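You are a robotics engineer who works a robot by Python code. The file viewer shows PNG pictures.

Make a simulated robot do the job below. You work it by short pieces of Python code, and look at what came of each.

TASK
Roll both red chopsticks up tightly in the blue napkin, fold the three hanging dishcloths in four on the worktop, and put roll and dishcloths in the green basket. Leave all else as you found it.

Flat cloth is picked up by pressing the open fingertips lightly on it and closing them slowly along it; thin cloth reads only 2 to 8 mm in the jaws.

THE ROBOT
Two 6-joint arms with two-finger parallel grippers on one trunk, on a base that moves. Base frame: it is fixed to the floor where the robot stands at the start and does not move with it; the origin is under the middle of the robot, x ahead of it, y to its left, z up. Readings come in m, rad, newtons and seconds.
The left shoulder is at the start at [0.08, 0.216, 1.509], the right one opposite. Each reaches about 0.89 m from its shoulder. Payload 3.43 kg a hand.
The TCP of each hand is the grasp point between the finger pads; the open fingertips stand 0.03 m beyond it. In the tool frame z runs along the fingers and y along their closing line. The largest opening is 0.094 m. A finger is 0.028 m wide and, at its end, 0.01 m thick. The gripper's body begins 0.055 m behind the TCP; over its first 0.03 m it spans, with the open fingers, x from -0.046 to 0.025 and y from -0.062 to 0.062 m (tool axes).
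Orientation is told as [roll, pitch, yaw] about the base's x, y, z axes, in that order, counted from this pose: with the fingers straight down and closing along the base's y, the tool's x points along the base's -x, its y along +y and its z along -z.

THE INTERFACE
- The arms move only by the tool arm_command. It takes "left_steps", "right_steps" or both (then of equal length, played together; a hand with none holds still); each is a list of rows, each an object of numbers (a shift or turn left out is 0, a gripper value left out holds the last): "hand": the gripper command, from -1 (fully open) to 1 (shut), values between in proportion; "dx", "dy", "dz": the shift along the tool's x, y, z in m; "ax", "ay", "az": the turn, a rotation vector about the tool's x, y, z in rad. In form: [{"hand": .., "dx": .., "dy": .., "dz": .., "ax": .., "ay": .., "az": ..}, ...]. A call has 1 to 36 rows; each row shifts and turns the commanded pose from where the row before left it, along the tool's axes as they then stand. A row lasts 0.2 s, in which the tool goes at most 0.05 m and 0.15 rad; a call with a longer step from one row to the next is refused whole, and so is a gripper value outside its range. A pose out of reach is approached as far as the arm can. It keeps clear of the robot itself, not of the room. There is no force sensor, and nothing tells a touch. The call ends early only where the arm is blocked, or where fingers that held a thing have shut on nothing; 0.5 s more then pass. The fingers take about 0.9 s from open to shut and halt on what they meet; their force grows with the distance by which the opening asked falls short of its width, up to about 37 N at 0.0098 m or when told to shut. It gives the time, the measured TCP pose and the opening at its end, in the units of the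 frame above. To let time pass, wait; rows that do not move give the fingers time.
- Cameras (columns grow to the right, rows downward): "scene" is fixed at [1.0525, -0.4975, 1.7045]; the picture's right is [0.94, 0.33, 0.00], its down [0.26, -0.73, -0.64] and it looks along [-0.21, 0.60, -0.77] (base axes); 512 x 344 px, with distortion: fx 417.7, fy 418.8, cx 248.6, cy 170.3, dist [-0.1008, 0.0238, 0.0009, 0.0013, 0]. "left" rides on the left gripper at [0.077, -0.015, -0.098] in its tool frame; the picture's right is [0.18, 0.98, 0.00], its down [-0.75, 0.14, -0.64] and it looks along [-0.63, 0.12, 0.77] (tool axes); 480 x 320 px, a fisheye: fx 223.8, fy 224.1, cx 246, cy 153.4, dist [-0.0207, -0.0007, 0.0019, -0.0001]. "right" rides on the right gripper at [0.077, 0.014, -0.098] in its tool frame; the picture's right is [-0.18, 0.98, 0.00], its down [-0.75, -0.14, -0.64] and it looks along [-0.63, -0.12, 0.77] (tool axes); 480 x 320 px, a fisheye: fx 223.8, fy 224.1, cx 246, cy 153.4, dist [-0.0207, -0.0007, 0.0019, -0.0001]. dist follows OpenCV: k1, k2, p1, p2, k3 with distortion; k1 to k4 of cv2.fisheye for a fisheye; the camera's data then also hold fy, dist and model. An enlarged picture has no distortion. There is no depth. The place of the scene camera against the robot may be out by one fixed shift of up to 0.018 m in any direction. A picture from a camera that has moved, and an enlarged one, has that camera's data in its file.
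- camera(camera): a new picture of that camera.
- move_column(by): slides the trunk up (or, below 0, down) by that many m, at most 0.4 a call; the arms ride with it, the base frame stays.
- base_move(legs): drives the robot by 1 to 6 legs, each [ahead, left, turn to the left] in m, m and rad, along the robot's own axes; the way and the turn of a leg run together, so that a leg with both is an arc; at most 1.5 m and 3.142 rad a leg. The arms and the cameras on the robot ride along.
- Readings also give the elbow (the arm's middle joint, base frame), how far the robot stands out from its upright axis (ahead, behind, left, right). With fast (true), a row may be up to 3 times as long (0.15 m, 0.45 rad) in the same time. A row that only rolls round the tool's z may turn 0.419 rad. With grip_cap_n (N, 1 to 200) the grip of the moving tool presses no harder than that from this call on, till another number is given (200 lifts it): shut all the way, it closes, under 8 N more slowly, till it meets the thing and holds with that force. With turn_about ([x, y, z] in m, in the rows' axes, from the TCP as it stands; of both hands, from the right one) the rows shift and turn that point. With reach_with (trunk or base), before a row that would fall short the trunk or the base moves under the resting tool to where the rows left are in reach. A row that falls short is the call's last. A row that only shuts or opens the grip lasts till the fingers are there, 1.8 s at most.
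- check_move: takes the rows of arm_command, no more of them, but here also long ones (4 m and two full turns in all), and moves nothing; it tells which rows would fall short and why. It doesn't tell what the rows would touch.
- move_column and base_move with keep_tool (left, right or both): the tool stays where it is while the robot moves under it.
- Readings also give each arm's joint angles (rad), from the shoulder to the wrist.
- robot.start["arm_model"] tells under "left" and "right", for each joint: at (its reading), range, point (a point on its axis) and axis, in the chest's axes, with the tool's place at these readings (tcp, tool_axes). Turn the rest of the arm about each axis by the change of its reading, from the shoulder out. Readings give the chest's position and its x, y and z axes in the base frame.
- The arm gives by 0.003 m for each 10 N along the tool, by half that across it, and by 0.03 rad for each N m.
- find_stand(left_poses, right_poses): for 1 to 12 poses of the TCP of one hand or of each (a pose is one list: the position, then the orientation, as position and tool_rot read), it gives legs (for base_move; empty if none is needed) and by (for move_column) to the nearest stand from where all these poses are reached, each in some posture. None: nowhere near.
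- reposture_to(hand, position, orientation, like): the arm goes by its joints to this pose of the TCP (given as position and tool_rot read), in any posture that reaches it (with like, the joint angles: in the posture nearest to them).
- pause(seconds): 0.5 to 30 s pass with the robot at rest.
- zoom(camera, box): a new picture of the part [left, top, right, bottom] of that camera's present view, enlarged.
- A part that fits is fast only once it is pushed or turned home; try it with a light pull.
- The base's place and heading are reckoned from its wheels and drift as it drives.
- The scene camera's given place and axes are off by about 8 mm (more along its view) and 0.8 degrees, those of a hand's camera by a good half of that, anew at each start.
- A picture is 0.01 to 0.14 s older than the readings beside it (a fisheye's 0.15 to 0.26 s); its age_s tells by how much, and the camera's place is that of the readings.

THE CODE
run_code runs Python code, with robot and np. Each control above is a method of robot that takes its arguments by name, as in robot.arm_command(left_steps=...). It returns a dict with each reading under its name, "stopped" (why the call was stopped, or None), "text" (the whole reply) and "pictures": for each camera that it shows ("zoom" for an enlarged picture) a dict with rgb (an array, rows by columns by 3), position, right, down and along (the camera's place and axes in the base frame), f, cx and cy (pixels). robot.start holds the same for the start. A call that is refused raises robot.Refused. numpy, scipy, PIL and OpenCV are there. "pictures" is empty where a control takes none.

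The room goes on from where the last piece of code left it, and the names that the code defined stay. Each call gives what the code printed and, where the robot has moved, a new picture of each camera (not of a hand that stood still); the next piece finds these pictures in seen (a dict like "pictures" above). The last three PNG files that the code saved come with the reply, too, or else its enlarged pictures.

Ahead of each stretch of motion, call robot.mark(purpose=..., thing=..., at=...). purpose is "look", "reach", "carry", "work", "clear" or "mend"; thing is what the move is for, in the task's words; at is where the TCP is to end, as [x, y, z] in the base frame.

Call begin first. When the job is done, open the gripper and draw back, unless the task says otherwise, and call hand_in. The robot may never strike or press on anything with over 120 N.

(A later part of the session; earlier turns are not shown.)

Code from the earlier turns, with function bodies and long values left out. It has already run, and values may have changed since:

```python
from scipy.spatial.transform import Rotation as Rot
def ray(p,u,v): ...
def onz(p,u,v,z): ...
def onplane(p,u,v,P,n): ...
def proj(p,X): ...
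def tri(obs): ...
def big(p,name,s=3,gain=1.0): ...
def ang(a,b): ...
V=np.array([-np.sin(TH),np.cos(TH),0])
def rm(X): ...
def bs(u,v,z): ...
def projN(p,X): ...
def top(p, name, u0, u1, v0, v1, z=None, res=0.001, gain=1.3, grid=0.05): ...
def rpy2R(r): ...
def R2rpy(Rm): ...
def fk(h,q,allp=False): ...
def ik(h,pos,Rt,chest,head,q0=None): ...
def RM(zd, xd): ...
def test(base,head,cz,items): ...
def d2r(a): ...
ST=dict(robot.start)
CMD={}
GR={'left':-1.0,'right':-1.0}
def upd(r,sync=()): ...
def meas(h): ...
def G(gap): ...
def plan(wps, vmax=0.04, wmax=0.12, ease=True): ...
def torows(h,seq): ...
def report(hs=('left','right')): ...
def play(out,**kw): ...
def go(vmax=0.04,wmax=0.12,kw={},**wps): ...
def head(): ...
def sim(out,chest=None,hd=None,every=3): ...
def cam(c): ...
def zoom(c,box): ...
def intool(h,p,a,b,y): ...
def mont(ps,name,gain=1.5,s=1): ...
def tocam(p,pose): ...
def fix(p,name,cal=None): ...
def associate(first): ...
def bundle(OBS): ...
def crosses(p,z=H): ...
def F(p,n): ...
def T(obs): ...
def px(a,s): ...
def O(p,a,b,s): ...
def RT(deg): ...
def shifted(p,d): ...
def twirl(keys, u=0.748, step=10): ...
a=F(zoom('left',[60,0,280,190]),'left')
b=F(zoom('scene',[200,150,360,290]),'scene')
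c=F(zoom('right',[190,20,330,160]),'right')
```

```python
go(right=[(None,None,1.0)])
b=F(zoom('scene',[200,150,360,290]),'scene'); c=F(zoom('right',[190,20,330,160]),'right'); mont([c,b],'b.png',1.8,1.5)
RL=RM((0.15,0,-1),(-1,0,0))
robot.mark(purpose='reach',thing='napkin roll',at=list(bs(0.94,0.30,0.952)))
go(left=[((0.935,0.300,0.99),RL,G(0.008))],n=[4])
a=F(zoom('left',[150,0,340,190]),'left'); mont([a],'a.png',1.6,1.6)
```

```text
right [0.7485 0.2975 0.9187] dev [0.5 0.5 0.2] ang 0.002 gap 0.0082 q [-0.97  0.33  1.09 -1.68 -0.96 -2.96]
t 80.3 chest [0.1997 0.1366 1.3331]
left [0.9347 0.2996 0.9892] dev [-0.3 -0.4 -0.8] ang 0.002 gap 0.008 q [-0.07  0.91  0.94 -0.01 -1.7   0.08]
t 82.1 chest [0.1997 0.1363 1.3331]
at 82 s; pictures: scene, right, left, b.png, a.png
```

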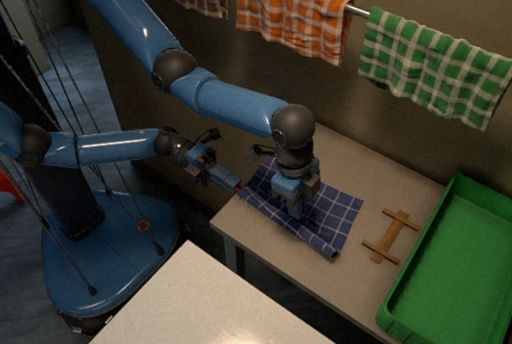

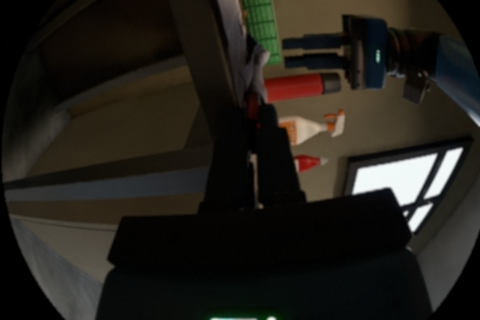

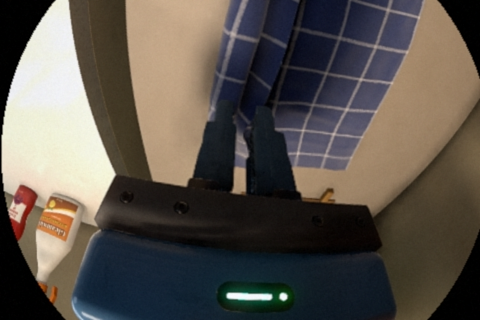

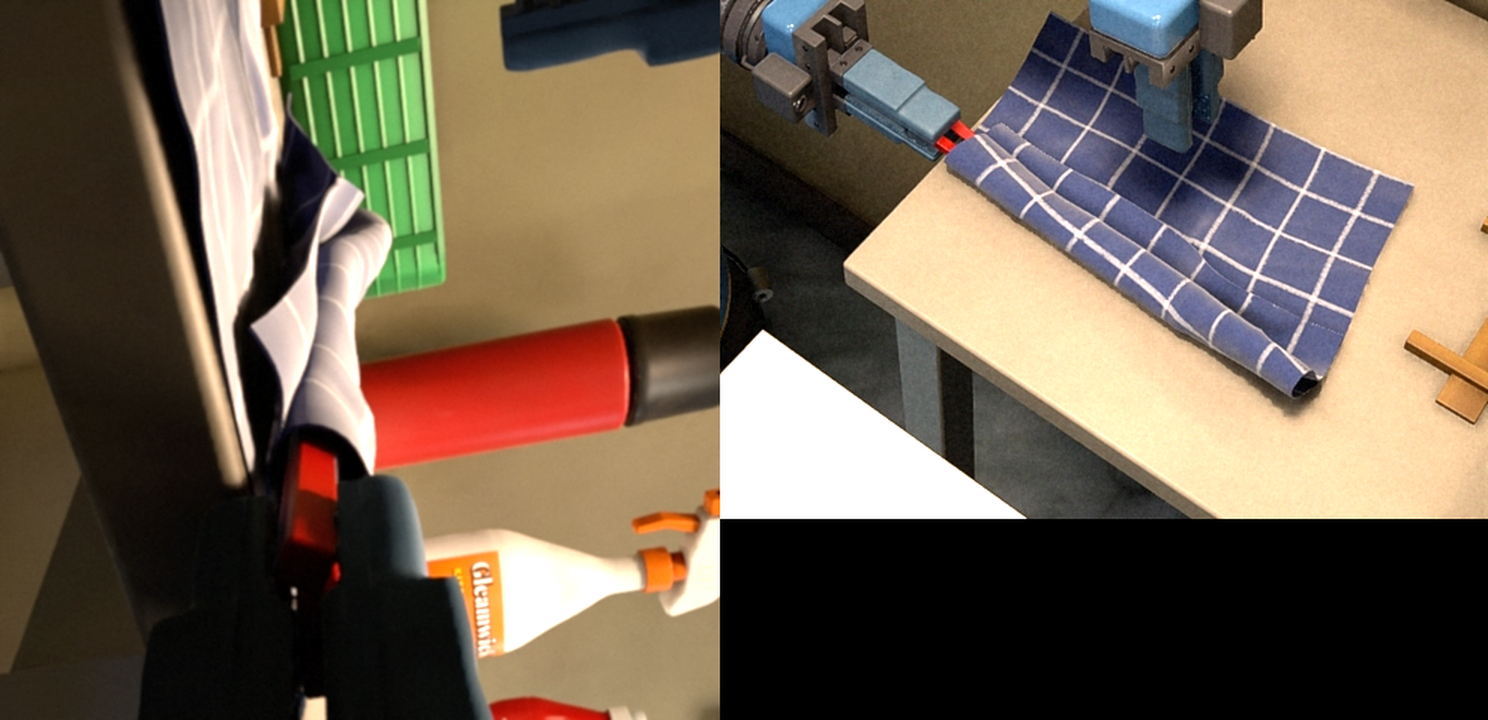

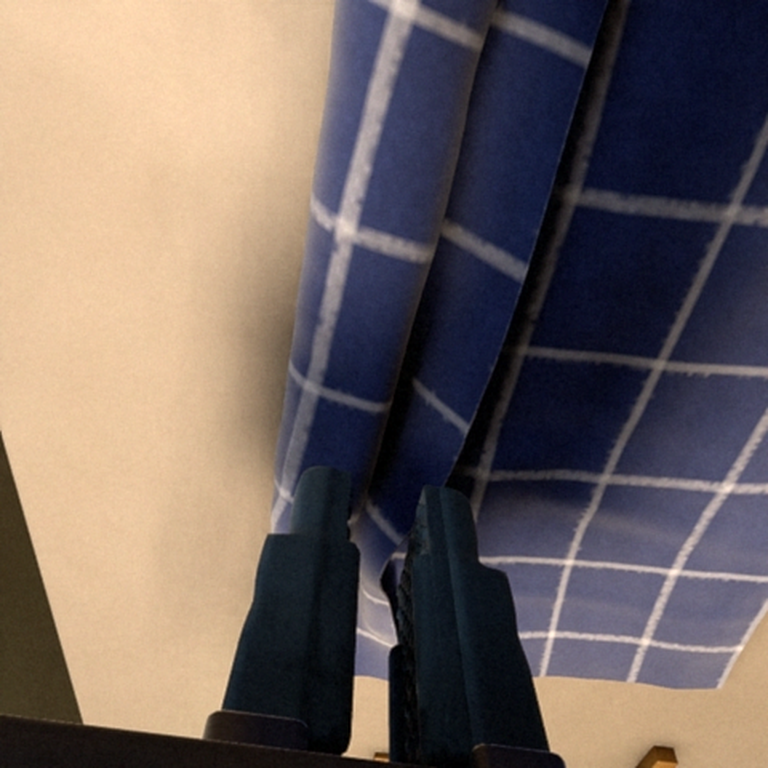

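```python
b=F(zoom('scene',[205,150,291,220]),'scene'); c=F(zoom('right',[215,75,295,155]),'right'); mont([c,b],'b.png',2.2,1.6)
b2=shifted(F(zoom('scene',[220,150,370,280]),'scene'),(0.003,0,0)); lf=F(cam('left'),'left')
mont([top(lf,None,0.74,1.08,0.2,0.46,z=0.925,res=0.0005,grid=0.02),top(b2,None,0.74,1.08,0.2,0.46,z=0.925,res=0.0005,grid=0.02)],'a.png',1.1,1.3)
```

```text
at 82 s; pictures: b.png, a.png
```

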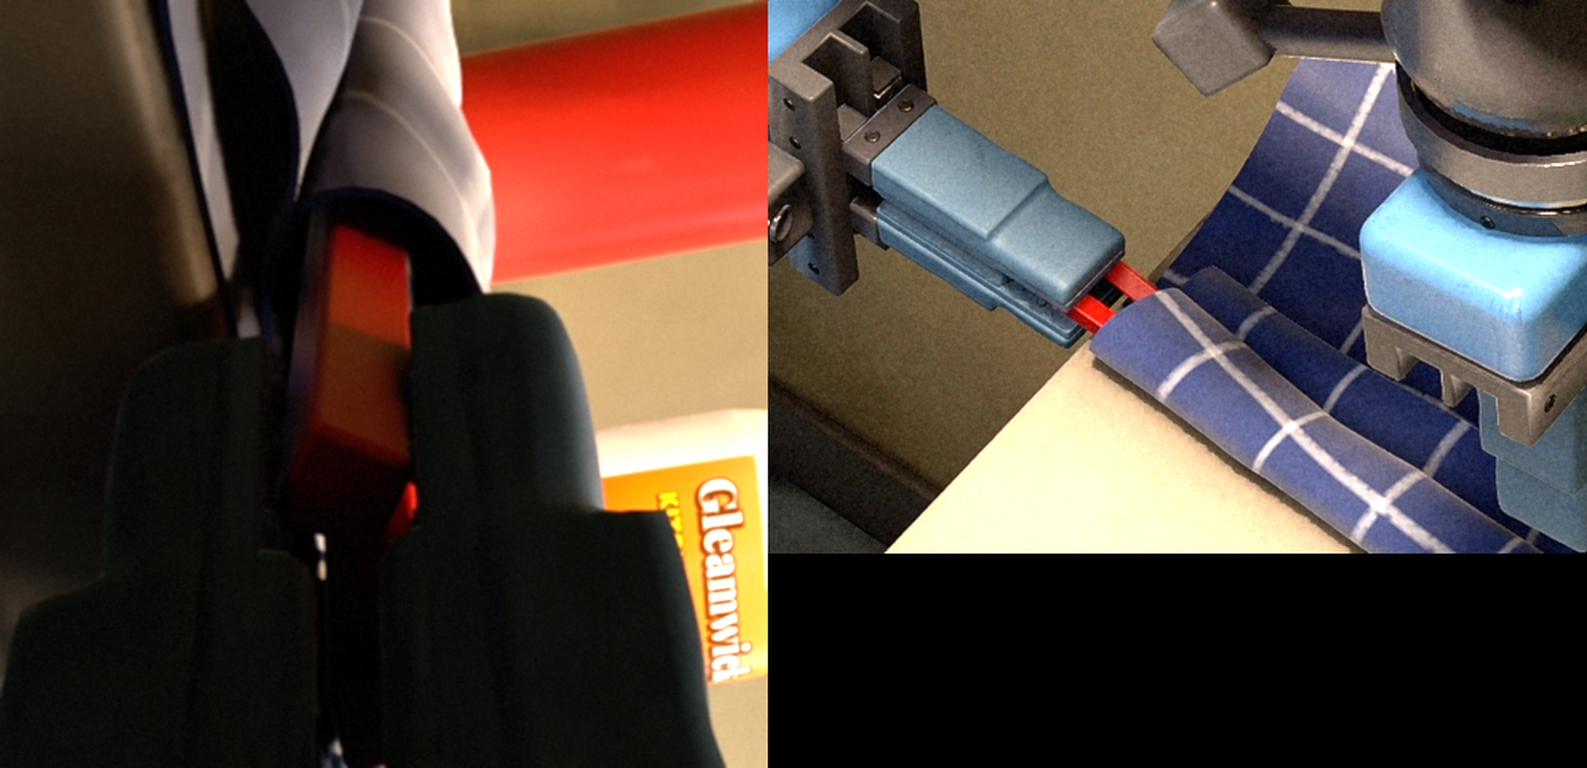

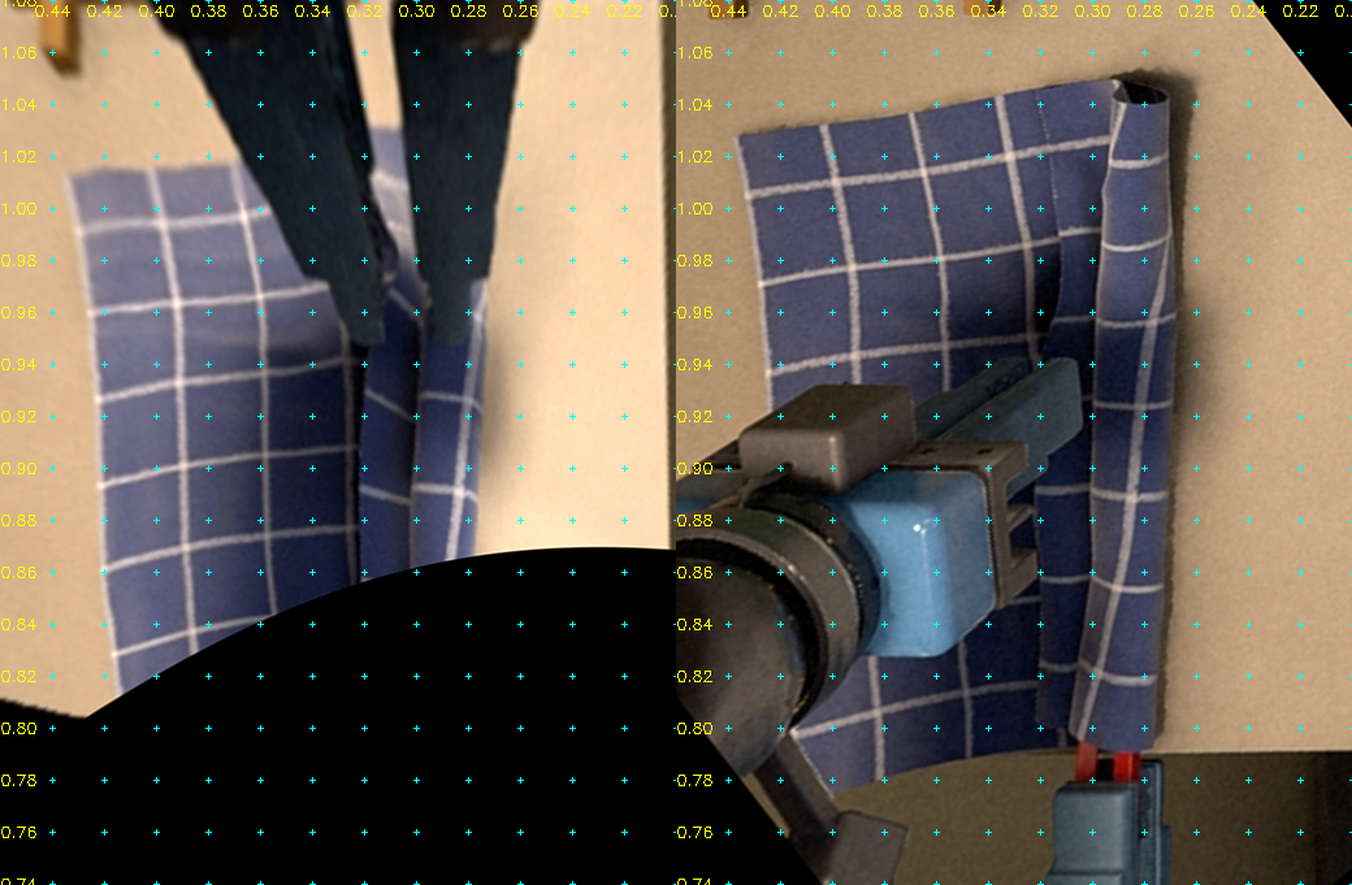

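```python
robot.mark(purpose='work',thing='napkin roll',at=list(bs(0.925,0.293,0.953)))
go(left=[((0.925,0.283,0.968),RL,None),((0.925,0.293,0.954),RL,None),(None,None,None)],n=[2,4,1])
a=F(zoom('left',[150,0,340,190]),'left');b=F(zoom('scene',[220,150,370,280]),'scene'); c=F(zoom('right',[190,20,330,160]),'right'); mont([a,c,b],'b.png',1.7,1.1)
```

```text
left [0.925  0.2928 0.9539] dev [ 0.  -0.2 -0.1] ang 0.003 gap 0.008 q [-0.08  0.85  0.94 -0.01 -1.65  0.09]
t 83.8 chest [0.1996 0.1366 1.3331]
at 84 s; pictures: scene, left, b.png
```

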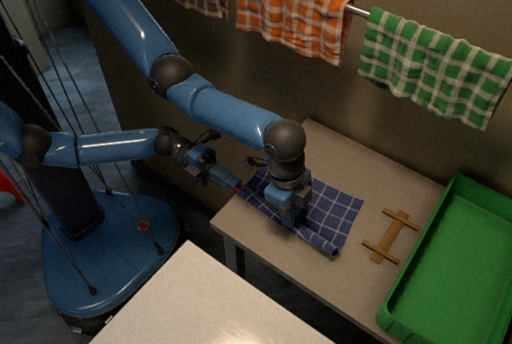

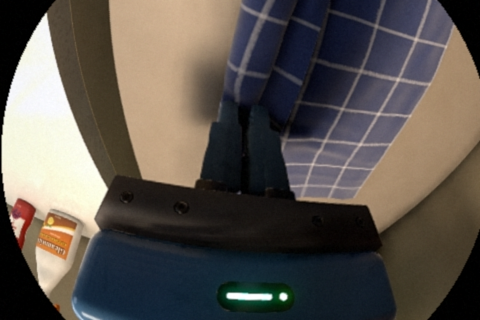

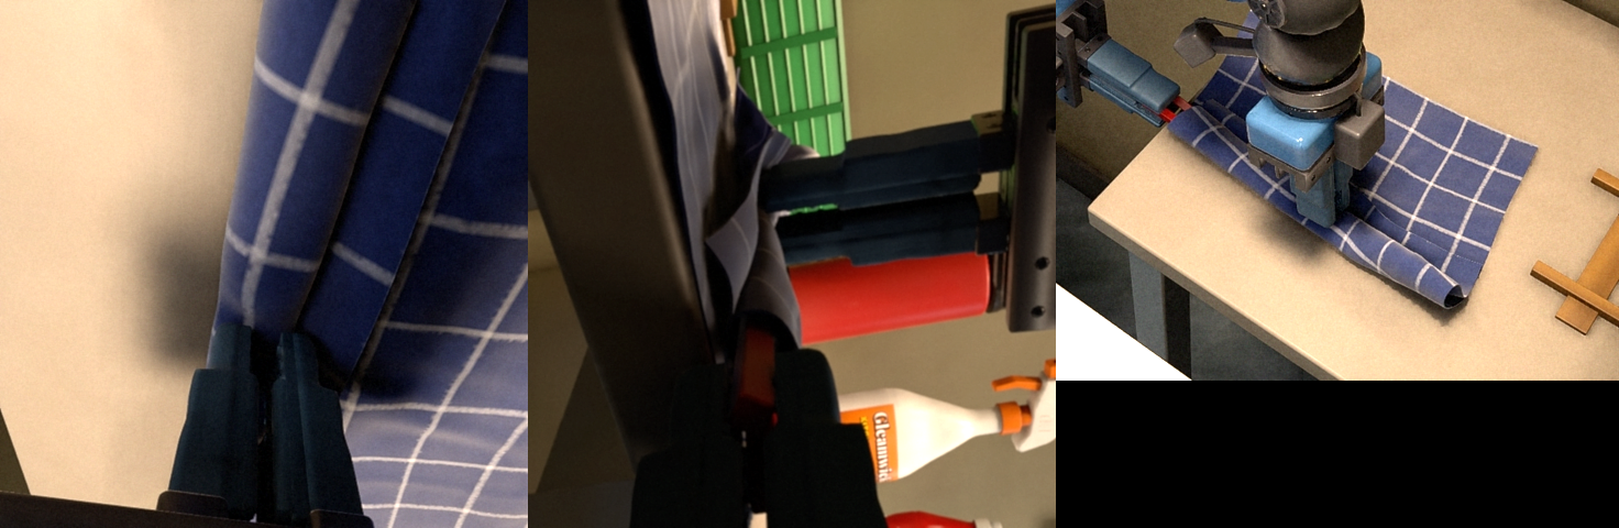

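```python
go(left=[((0.925,0.295,0.949),RL,None),(None,None,None)],n=[2,1])
go(right=[(None,None,G(0.034))])
report(['left'])
a=F(zoom('left',[150,0,340,190]),'left');b=F(zoom('scene',[205,150,291,220]),'scene'); c=F(zoom('right',[190,50,310,170]),'right'); mont([a,c,b],'b.png',1.9,1.1)
```

```text
left [0.9245 0.2946 0.9509] dev [-0.5 -0.4  1.9] ang 0.002 gap 0.0082 q [-0.08  0.85  0.94 -0.01 -1.64  0.09]
t 84.5 chest [0.1991 0.1364 1.3332]
right [0.748  0.2977 0.9193] dev [0.  0.7 0.8] ang 0.004 gap 0.0342 q [-0.97  0.34  1.09 -1.67 -0.97 -2.96]
t 85.5 chest [0.1992 0.1364 1.3331]
left [0.9244 0.2949 0.9496] dev [-0.6 -0.1  0.6] ang 0.003 gap 0.0082 q [-0.08  0.85  0.93 -0.01 -1.64  0.09]
t 85.5 chest [0.1992 0.1364 1.3331]
at 85 s; pictures: scene, right, left, b.png
```

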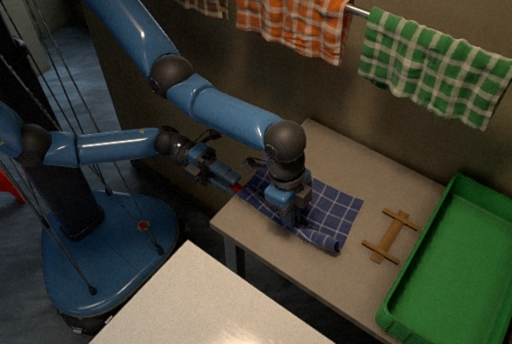

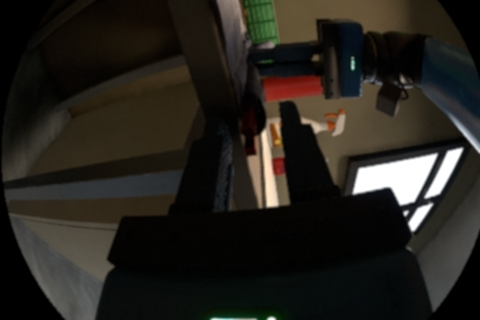

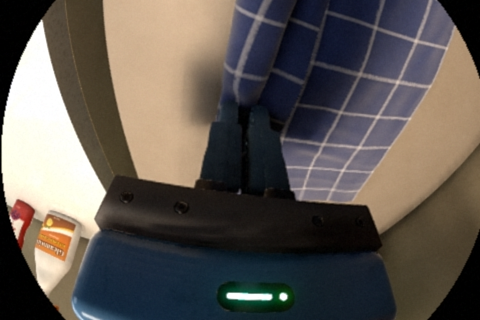

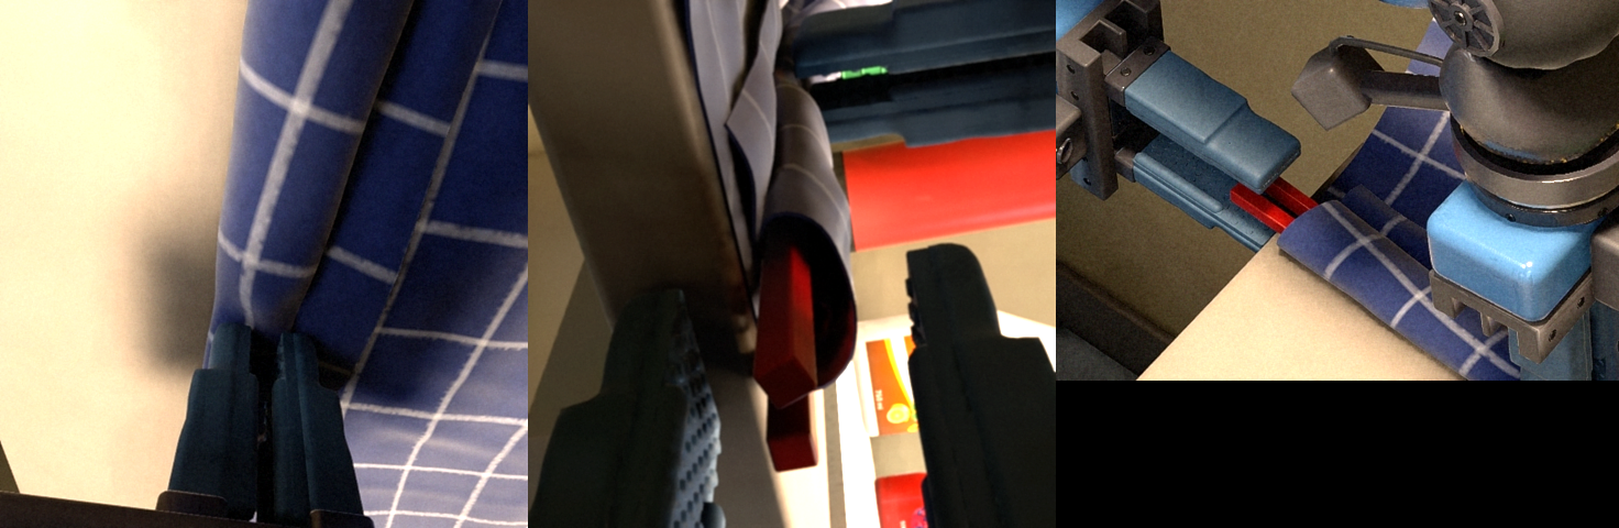

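```python
def back(d0,d1,v,z,gap=0.04,u=0.747):
    n=int(np.ceil(abs(d1-d0)/22)); p0=CMD['right'][0]; p1=bs(u,v,z)
    return play(dict(right=[(p0+(p1-p0)*min(1,(i+1)/3),RT(d),G(gap)) for i,d in enumerate(np.linspace(d0,d1,n+1)[1:])]))
robot.mark(purpose='reach',thing='red chopsticks',at=list(bs(0.748,0.296,0.917)))
back(360,90,0.296,0.917)
c=F(zoom('right',[205,70,295,160]),'right'); b=shifted(F(zoom('scene',[205,150,291,220]),'scene'),(0.003,0,0)); mont([c,b],'b.png',2.2,1.6)
```

```text
right [0.7471 0.2972 0.9171] dev [0.1 1.2 0.1] ang 0.004 gap 0.0401 q [-0.97  0.34  1.08 -1.69 -0.97  1.77]
t 88.5 chest [0.1992 0.1363 1.3331]
at 88 s; pictures: scene, right, b.png
```

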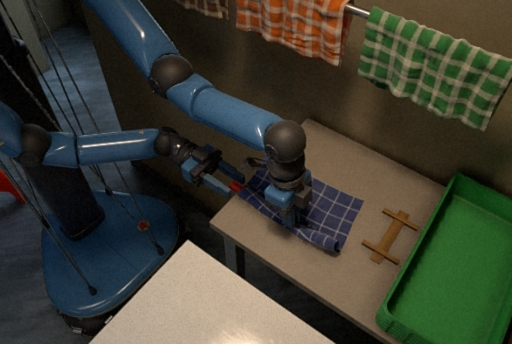

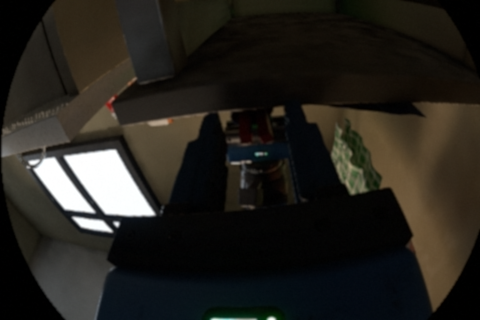

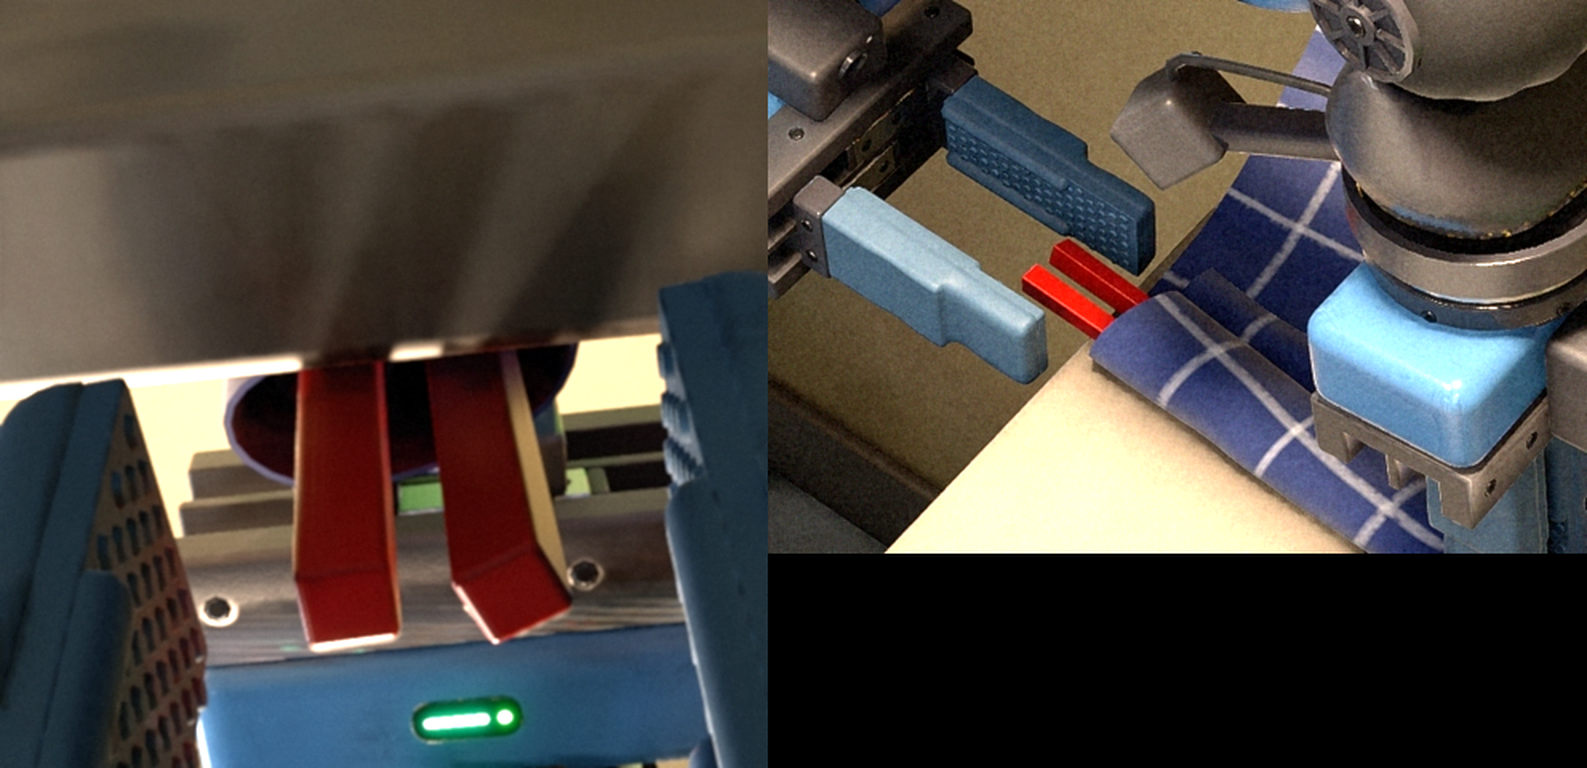

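```python
XA,_=T([O(c,347,608,1.6),O(b,1029-768,276,1.6)]); XB,_=T([O(c,513,592,1.6),O(b,1059-768,250,1.6)]); print(XA,XB)
m=(XA+XB)/2
back(90,20,m[1]-0.0005,m[2]+0.0008,gap=0.026,u=0.748)
go(right=[(None,None,G(0.012)),(None,None,1.0)],n=[1,1])
c=F(zoom('right',[215,75,295,155]),'right'); b=shifted(F(zoom('scene',[205,150,291,220]),'scene'),(0.003,0,0)); mont([c,b],'b.png',2.2,1.3)
```

```text
[0.7574 0.2923 0.9137] [0.7593 0.304  0.9158]
right [0.7482 0.2981 0.9158] dev [0.2 0.5 0.3] ang 0.004 gap 0.0262 q [-0.97  0.34  1.06 -1.68 -0.97  3.  ]
t 89.7 chest [0.1992 0.1364 1.3331]
right [0.748  0.2982 0.9162] dev [-0.   0.6  0.7] ang 0.005 gap 0.0063 q [-0.97  0.34  1.06 -1.68 -0.97  2.99]
t 90.6 chest [0.1989 0.1363 1.3332]
at 91 s; pictures: scene, right, b.png
```

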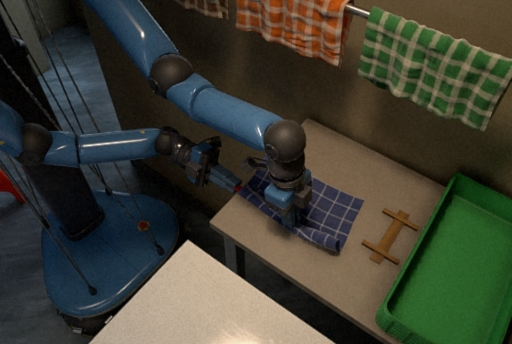

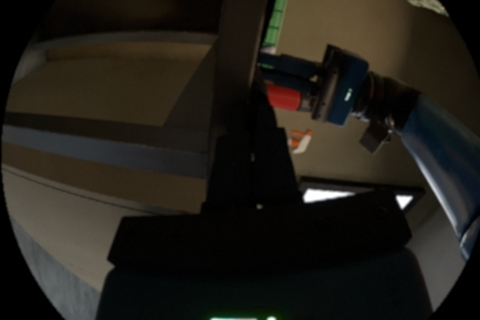

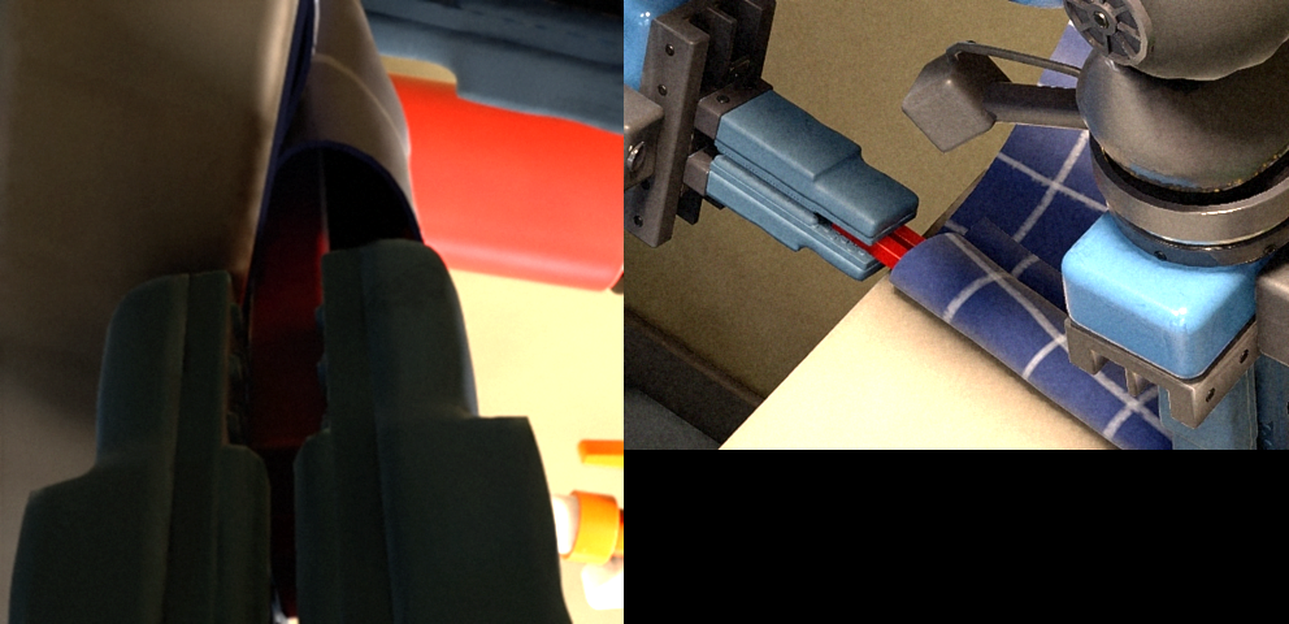

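```python
robot.mark(purpose='work',thing='chopsticks and blue napkin',at=list(bs(0.748,0.31,0.922)))
go(left=[((0.925,0.305,0.995),RL,None)],n=[3])
twirl([(20,0.2976,0.9155),(60,0.299,0.922),(100,0.301,0.925),(200,0.305,0.924)],step=10)
a=F(zoom('left',[150,0,340,190]),'left');b=F(zoom('scene',[220,150,370,280]),'scene'); c=F(zoom('right',[190,20,330,160]),'right'); mont([a,c,b],'b.png',1.5,1.1)
```

```text
left [0.9241 0.305  0.9949] dev [-0.9 -0.  -0.1] ang 0.002 gap 0.008 q [-0.06  0.87  1.03 -0.01 -1.76  0.07]
t 92.0 chest [0.1994 0.1365 1.3331]
right [0.7483 0.3054 0.9244] dev [0.3 0.4 0.4] ang 0.002 gap 0.0063 q [-0.98  0.35  1.08 -1.67 -0.97 -0.18]
t 96.0 chest [0.1997 0.1366 1.3331]
at 96 s; pictures: scene, right, left, b.png
```

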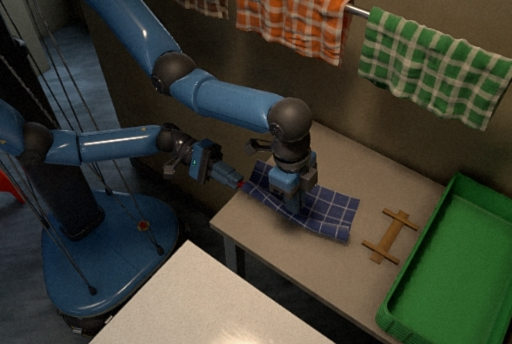

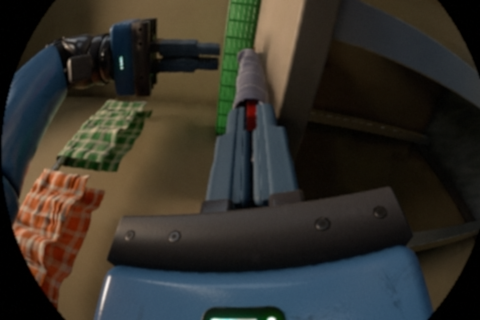

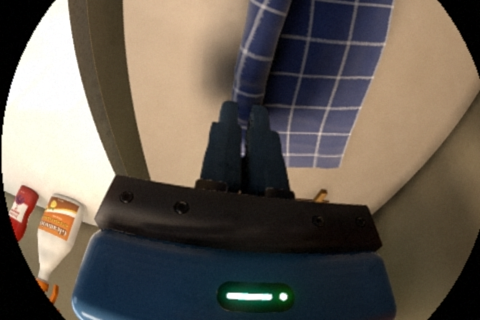

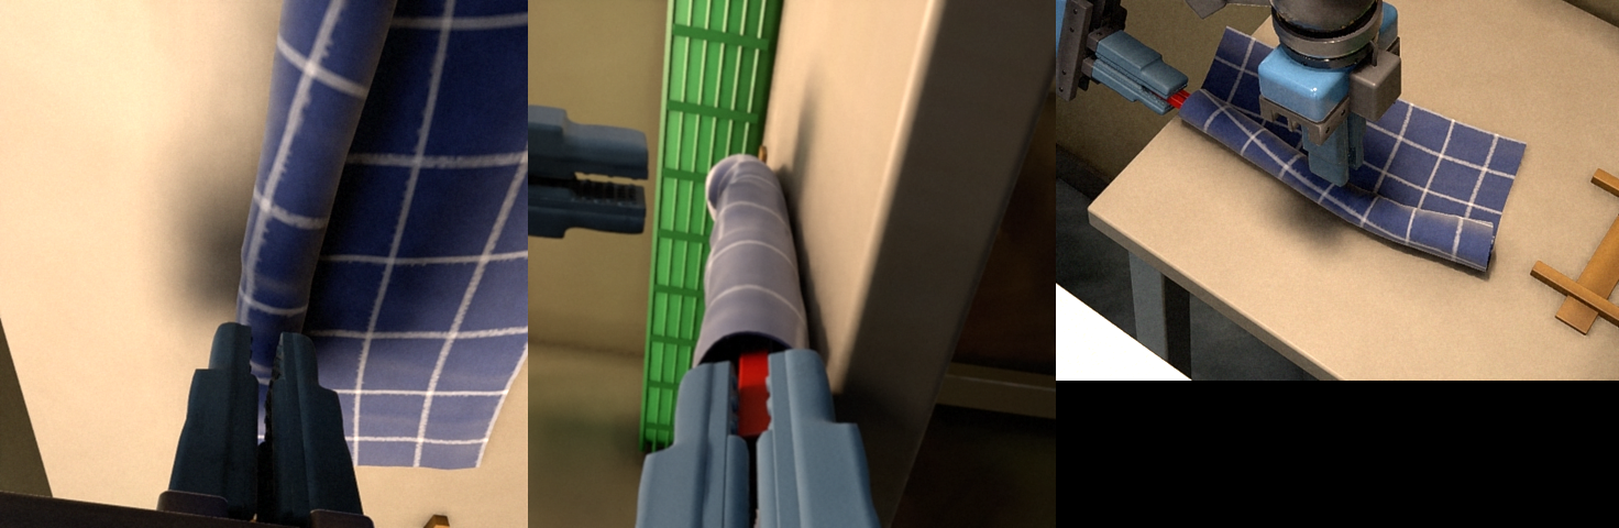

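```python
twirl([(200,0.305,0.924),(270,0.315,0.927),(330,0.324,0.925),(363,0.328,0.922)],step=10)
a=F(zoom('left',[150,0,340,190]),'left');b=shifted(F(zoom('scene',[220,140,370,270]),'scene'),(0.003,0,0)); c=F(zoom('right',[190,20,330,160]),'right'); mont([a,c,b],'b.png',1.5,1.1)
mont([top(F(cam('left'),'left'),None,0.74,1.08,0.2,0.46,z=0.925,res=0.0005,grid=0.02),top(b,None,0.74,1.08,0.2,0.46,z=0.925,res=0.0005,grid=0.02)],'a.png',1.1,1.3)
```

```text
right [0.7483 0.318  0.927 ] dev [  0.3 -10.    5. ] ang 1.293 gap 0.0063 q [-1.    0.39  1.04 -1.67 -0.99 -1.72]
t 98.2 chest [0.1997 0.1365 1.3331]
at 98 s; pictures: scene, right, b.png, a.png
```

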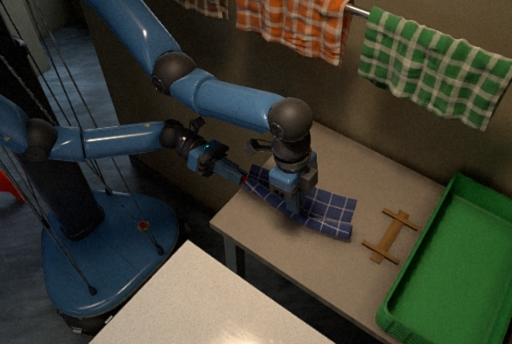

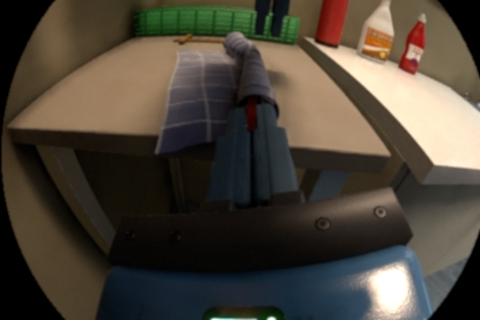

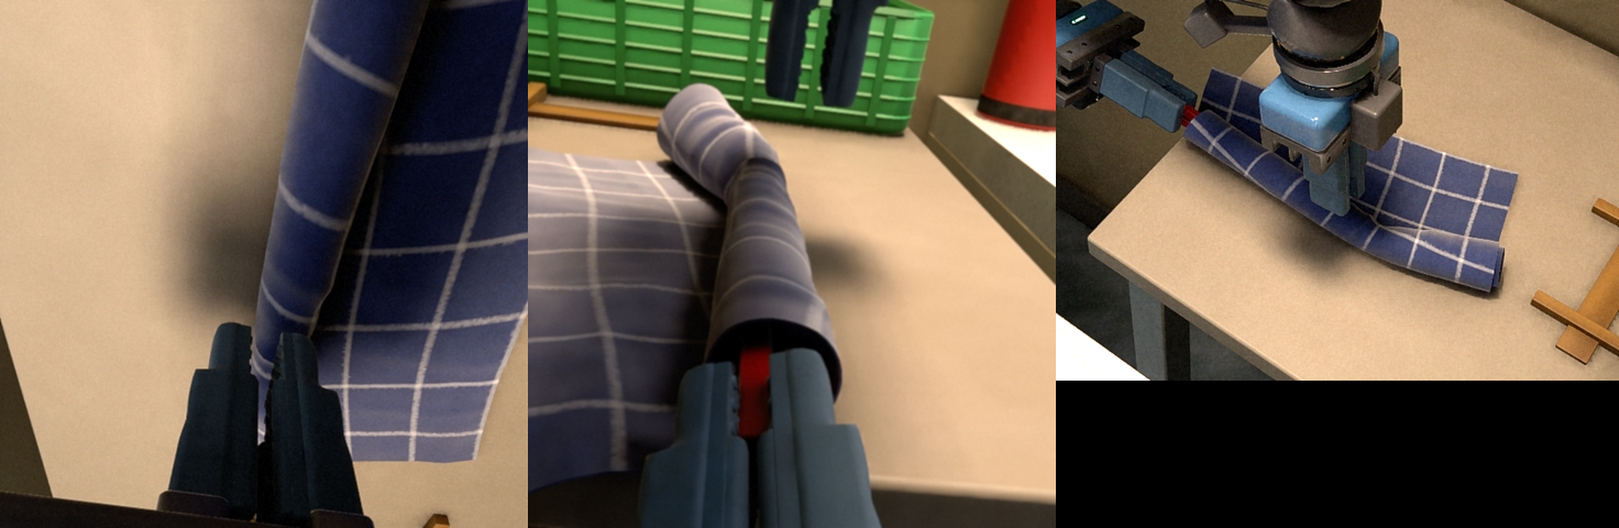

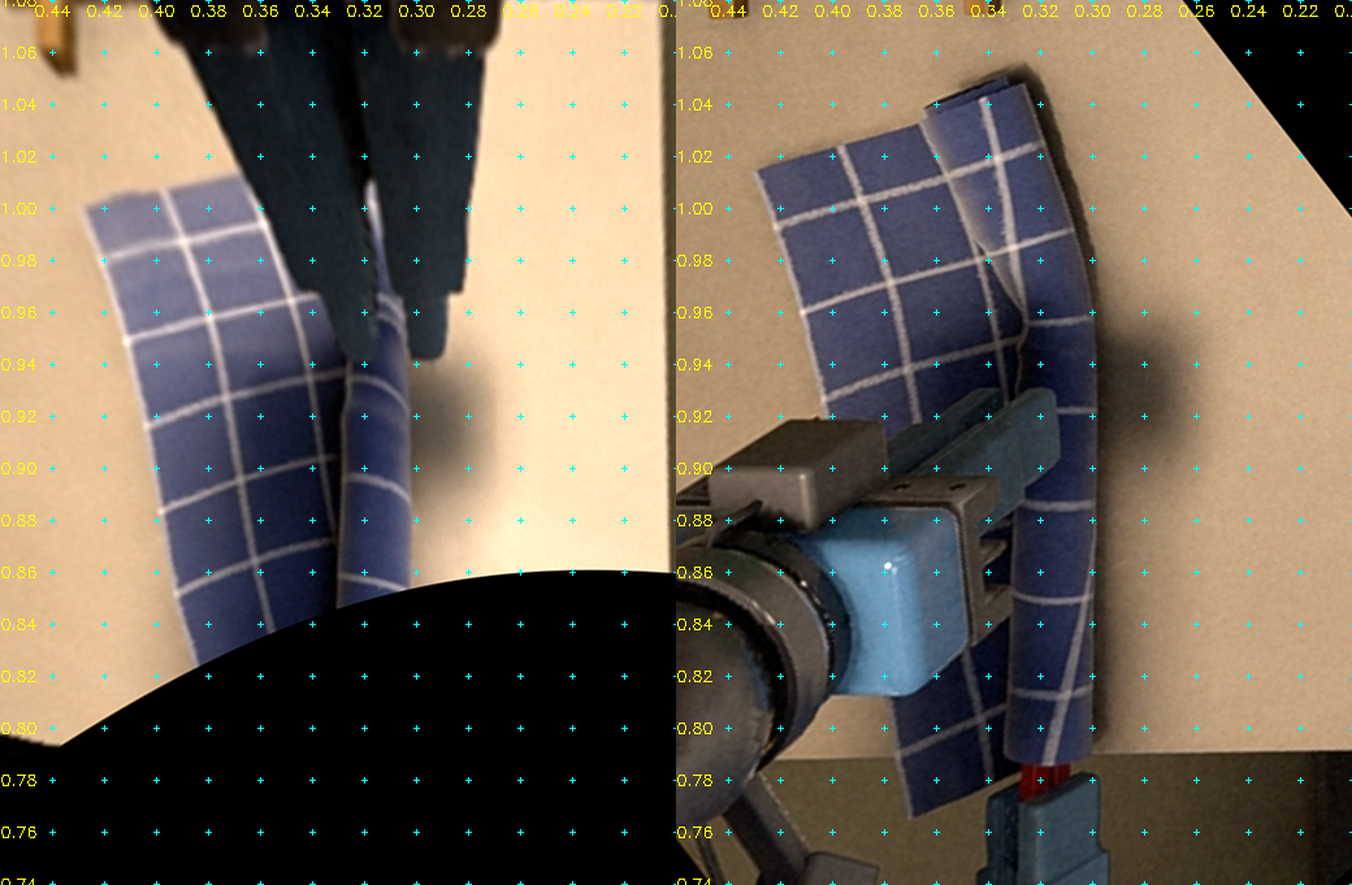

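```python
print(ST['text'])
def wind():
    x=meas('right')[1][:,0]; return np.degrees(np.arctan2(-x[2],x@V))%360
print(wind())
```

```text
time: 98.2
left_position: [0.9739, 0.0041, 0.9943]
left_tool_rot: [0.0, -0.147, -0.314]
left_finger_gap: 0.008
left_joint angles: [-0.061, 0.874, 0.0, 1.026, -0.012, -1.756, 0.072]
left_elbow: [0.656, 0.132, 1.129]
right_position: [0.8099, 0.0712, 0.927]
right_tool_rot: [1.566, 1.241, -1.888]
right_finger_gap: 0.0063
right_joint angles: [-0.995, 0.386, 0.0, 1.037, -1.669, -0.986, -1.723]
right_elbow: [0.372, -0.056, 1.011]
right hand out of reach, approached as far as the arm can: row 10 (row 10: the arm would meet the robot's body; short by 0.001 m and 0.122 rad)
right joints allow a turn about the tool's z of: [4.712, -1.222]
trunk travel left (down, up): [-0.665, 0.175]
robot x, y, heading: [0.2341, 0.0665, -0.331]
stands out: [0.76, 0.38, 0.38, 0.36]
chest position: [0.2321, 0.0681, 1.3331]
chest axes: [[0.9468, -0.3219, -0.0003], [0.3219, 0.9468, -0.0001], [0.0003, 0.0, 1.0]]
288.8958562694248
at 98 s; pictures: none, as the robot has not moved
```

```python
CMD['right']=meas('right')
def tw(keys,u=0.748,step=10):
    k=np.array(keys,float); n=int(np.ceil(abs(k[-1,0]-k[0,0])/step))
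    return [(bs(u,np.interp(d,k[:,0],k[:,1]),np.interp(d,k[:,0],k[:,2])),RT(d),GR['right']) for d in np.linspace(k[0,0],k[-1,0],n+1)[1:]]
def chk(o): return robot.check_move(**{h+'_steps':torows(h,o[h]) for h in o})['text']
s1=tw([(289,0.318,0.927),(330,0.324,0.925),(363,0.328,0.922)])
print('same',chk(dict(right=s1)))
print('still',chk(dict(right=tw([(289,0.318,0.927),(363,0.318,0.922)]))))
print('back',chk(dict(right=tw([(289,0.318,0.927),(300,0.305,0.925),(363,0.305,0.922)]))))
for p in ((0.96,0.32,1.01),(0.93,0.28,1.03)):
    l=[(bs(*p),RL,GR['left'])]*len(s1); print(p,chk(dict(right=s1,left=l)))
```

```text
same right hand would fall short: row 1, 2, 3, 4, 5, 6, 7, 8 (row 1: the arm would meet the robot's body; short by 0.001 m and 0.175 rad; no clear posture reaches the last pose from here; it does with the base 0.0 m ahead and 0.1 to the left; it does with the tool turned by [0.052, 0.192, 0.175] rad about the base axes; with reach_with the robot looks for a place from which the rows are in reach)
still right hand would fall short: row 1, 2, 3, 4, 5, 6, 7, 8 (row 1: the arm would meet the robot's body; short by 0.001 m and 0.157 rad; no clear posture reaches the last pose from here; it does with the base 0.0 m ahead and 0.1 to the left; it does with the tool turned by [0.087, 0.244, -0.017] rad about the base axes; with reach_with the robot looks for a place from which the rows are in reach)
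back every row is in reach
(0.96, 0.32, 1.01) right hand would fall short: row 1, 2, 3, 4, 5, 6, 7, 8 (row 1: the arm would meet the robot's body; short by 0.001 m and 0.175 rad; no clear posture reaches the last pose from here; it does with the base 0.0 m ahead and 0.1 to the left; it does with the tool turned by [0.052, 0.192, 0.175] rad about the base axes; with reach_with the robot looks for a place from which the rows are in reach)
(0.93, 0.28, 1.03) right hand would fall short: row 1, 2, 3, 4, 5, 6, 7, 8 (row 1: the arm would meet the robot's body; short by 0.001 m and 0.175 rad; no clear posture reaches the last pose from here; it does with the base 0.0 m ahead and 0.1 to the left; it does with the tool turned by [0.052, 0.192, 0.175] rad about the base axes; with reach_with the robot looks for a place from which the rows are in reach)
at 98 s; pictures: scene
```

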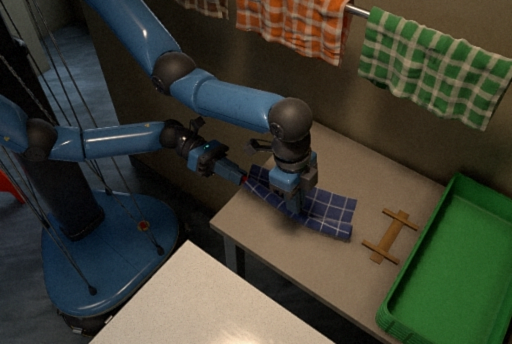

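```python
def RTY(d,yaw): return Rot.from_euler('z',np.radians(yaw)).as_matrix()@RT(d)
def tw(keys,u=0.748,step=10):
    k=np.array(keys,float); n=int(np.ceil(abs(k[-1,0]-k[0,0])/step)); I=lambda d,j:np.interp(d,k[:,0],k[:,j])
    return [(bs(u,I(d,1),I(d,2)),RTY(d,I(d,3)),GR['right']) for d in np.linspace(k[0,0],k[-1,0],n+1)[1:]]
_play=play
def play(out,**kw):
    r=_play(out,**kw)
    if 'out of reach' in r['text']:
        print('SHORT',[l for l in r['text'].split('\n') if 'out of reach' in l])
        for h in out: CMD[h]=meas(h)
        raise RuntimeError('short')
    return r
s1=tw([(289,0.318,0.927,0),(305,0.306,0.926,4),(335,0.306,0.924,6),(360,0.307,0.921,6)],step=6)
t_=chk(dict(right=s1)); print(t_)
if 'every row' in t_:
    play(dict(right=s1))
    b=shifted(F(zoom('scene',[220,140,370,270]),'scene'),(0.003,0,0))
    mont([top(F(cam('left'),'left'),None,0.74,1.08,0.2,0.46,z=0.925,res=0.0005,grid=0.02),top(b,None,0.74,1.08,0.2,0.46,z=0.925,res=0.0005,grid=0.02)],'a.png',1.1,1.3)
```

```text
every row is in reach
right [0.7478 0.3073 0.9209] dev [-0.2  0.3 -0.1] ang 0.001 gap 0.0063 q [-0.95  0.3   1.14 -1.69 -0.84 -2.96]
t 101.0 chest [0.1995 0.1365 1.3331]
at 101 s; pictures: scene, right, a.png
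```

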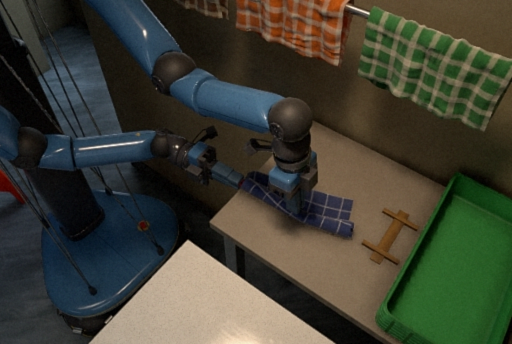

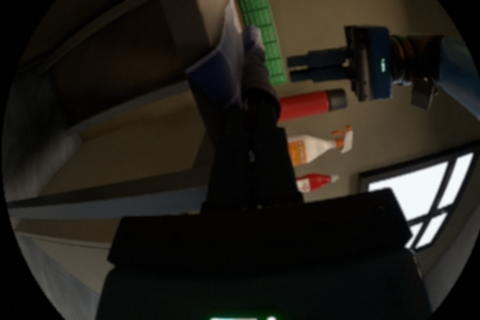

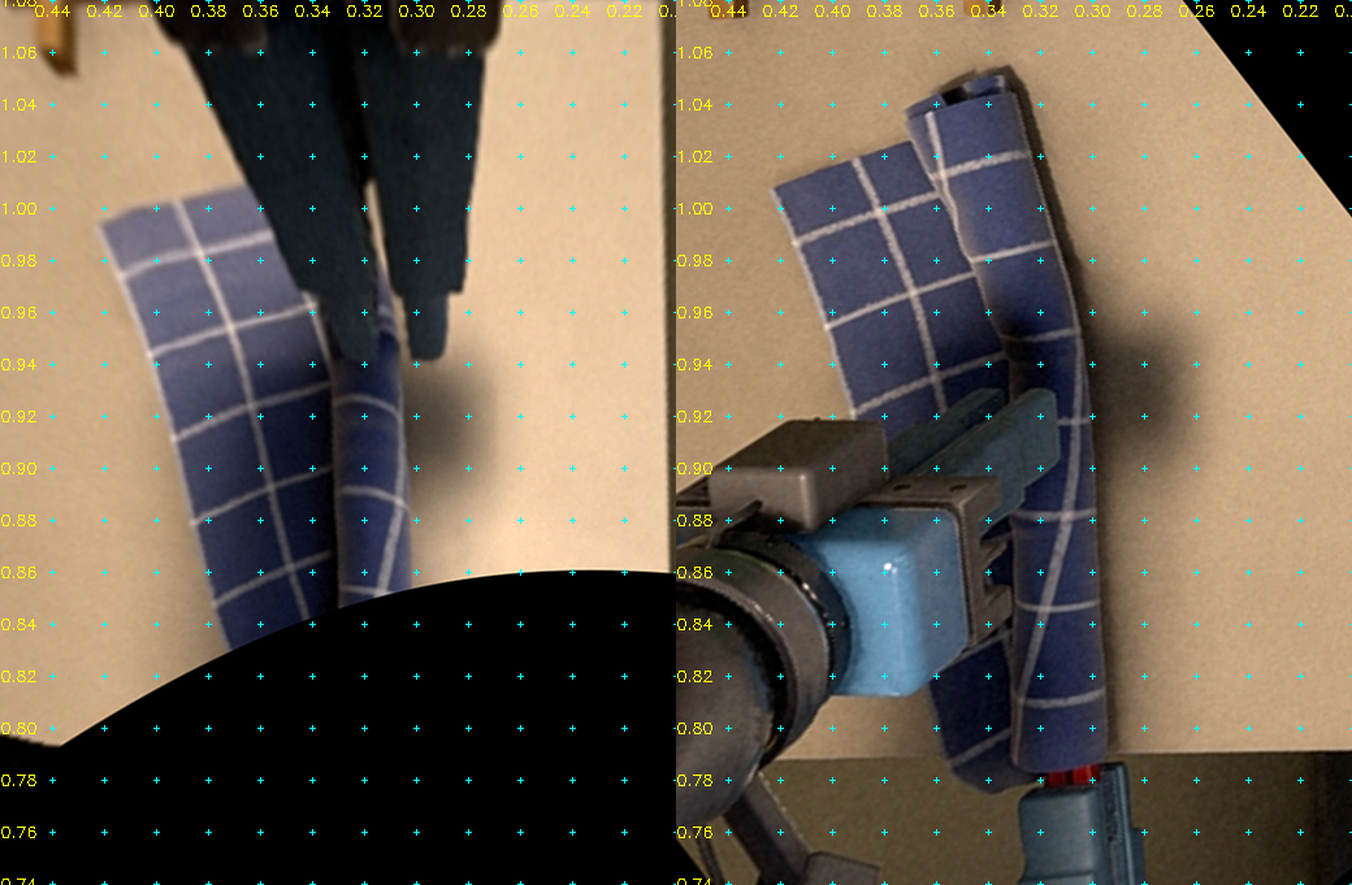

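```python
robot.mark(purpose='work',thing='napkin roll',at=list(bs(0.92,0.32,0.954)))
go(left=[((0.918,0.315,0.972),RL,None),((0.918,0.321,0.954),RL,None),(None,None,None)],right=[(None,None,None),((0.748,0.307,0.9195),None,None),(None,None,None)],n=[2,4,1])
a=F(zoom('left',[150,0,340,190]),'left');b=F(zoom('scene',[205,140,300,220]),'scene'); c=F(zoom('right',[170,20,330,180]),'right'); mont([a,c,b],'b.png',1.9,1.1)
```

```text
left [0.9178 0.3205 0.9539] dev [-0.2 -0.5 -0.1] ang 0.002 gap 0.008 q [-0.04  0.82  1.01 -0.01 -1.68  0.05]
right [0.7474 0.3073 0.919 ] dev [-0.6  0.3 -0.5] ang 0.006 gap 0.0063 q [-0.96  0.3   1.14 -1.68 -0.84 -2.97]
t 102.4 chest [0.1992 0.1364 1.3331]
at 103 s; pictures: scene, left, b.png
```

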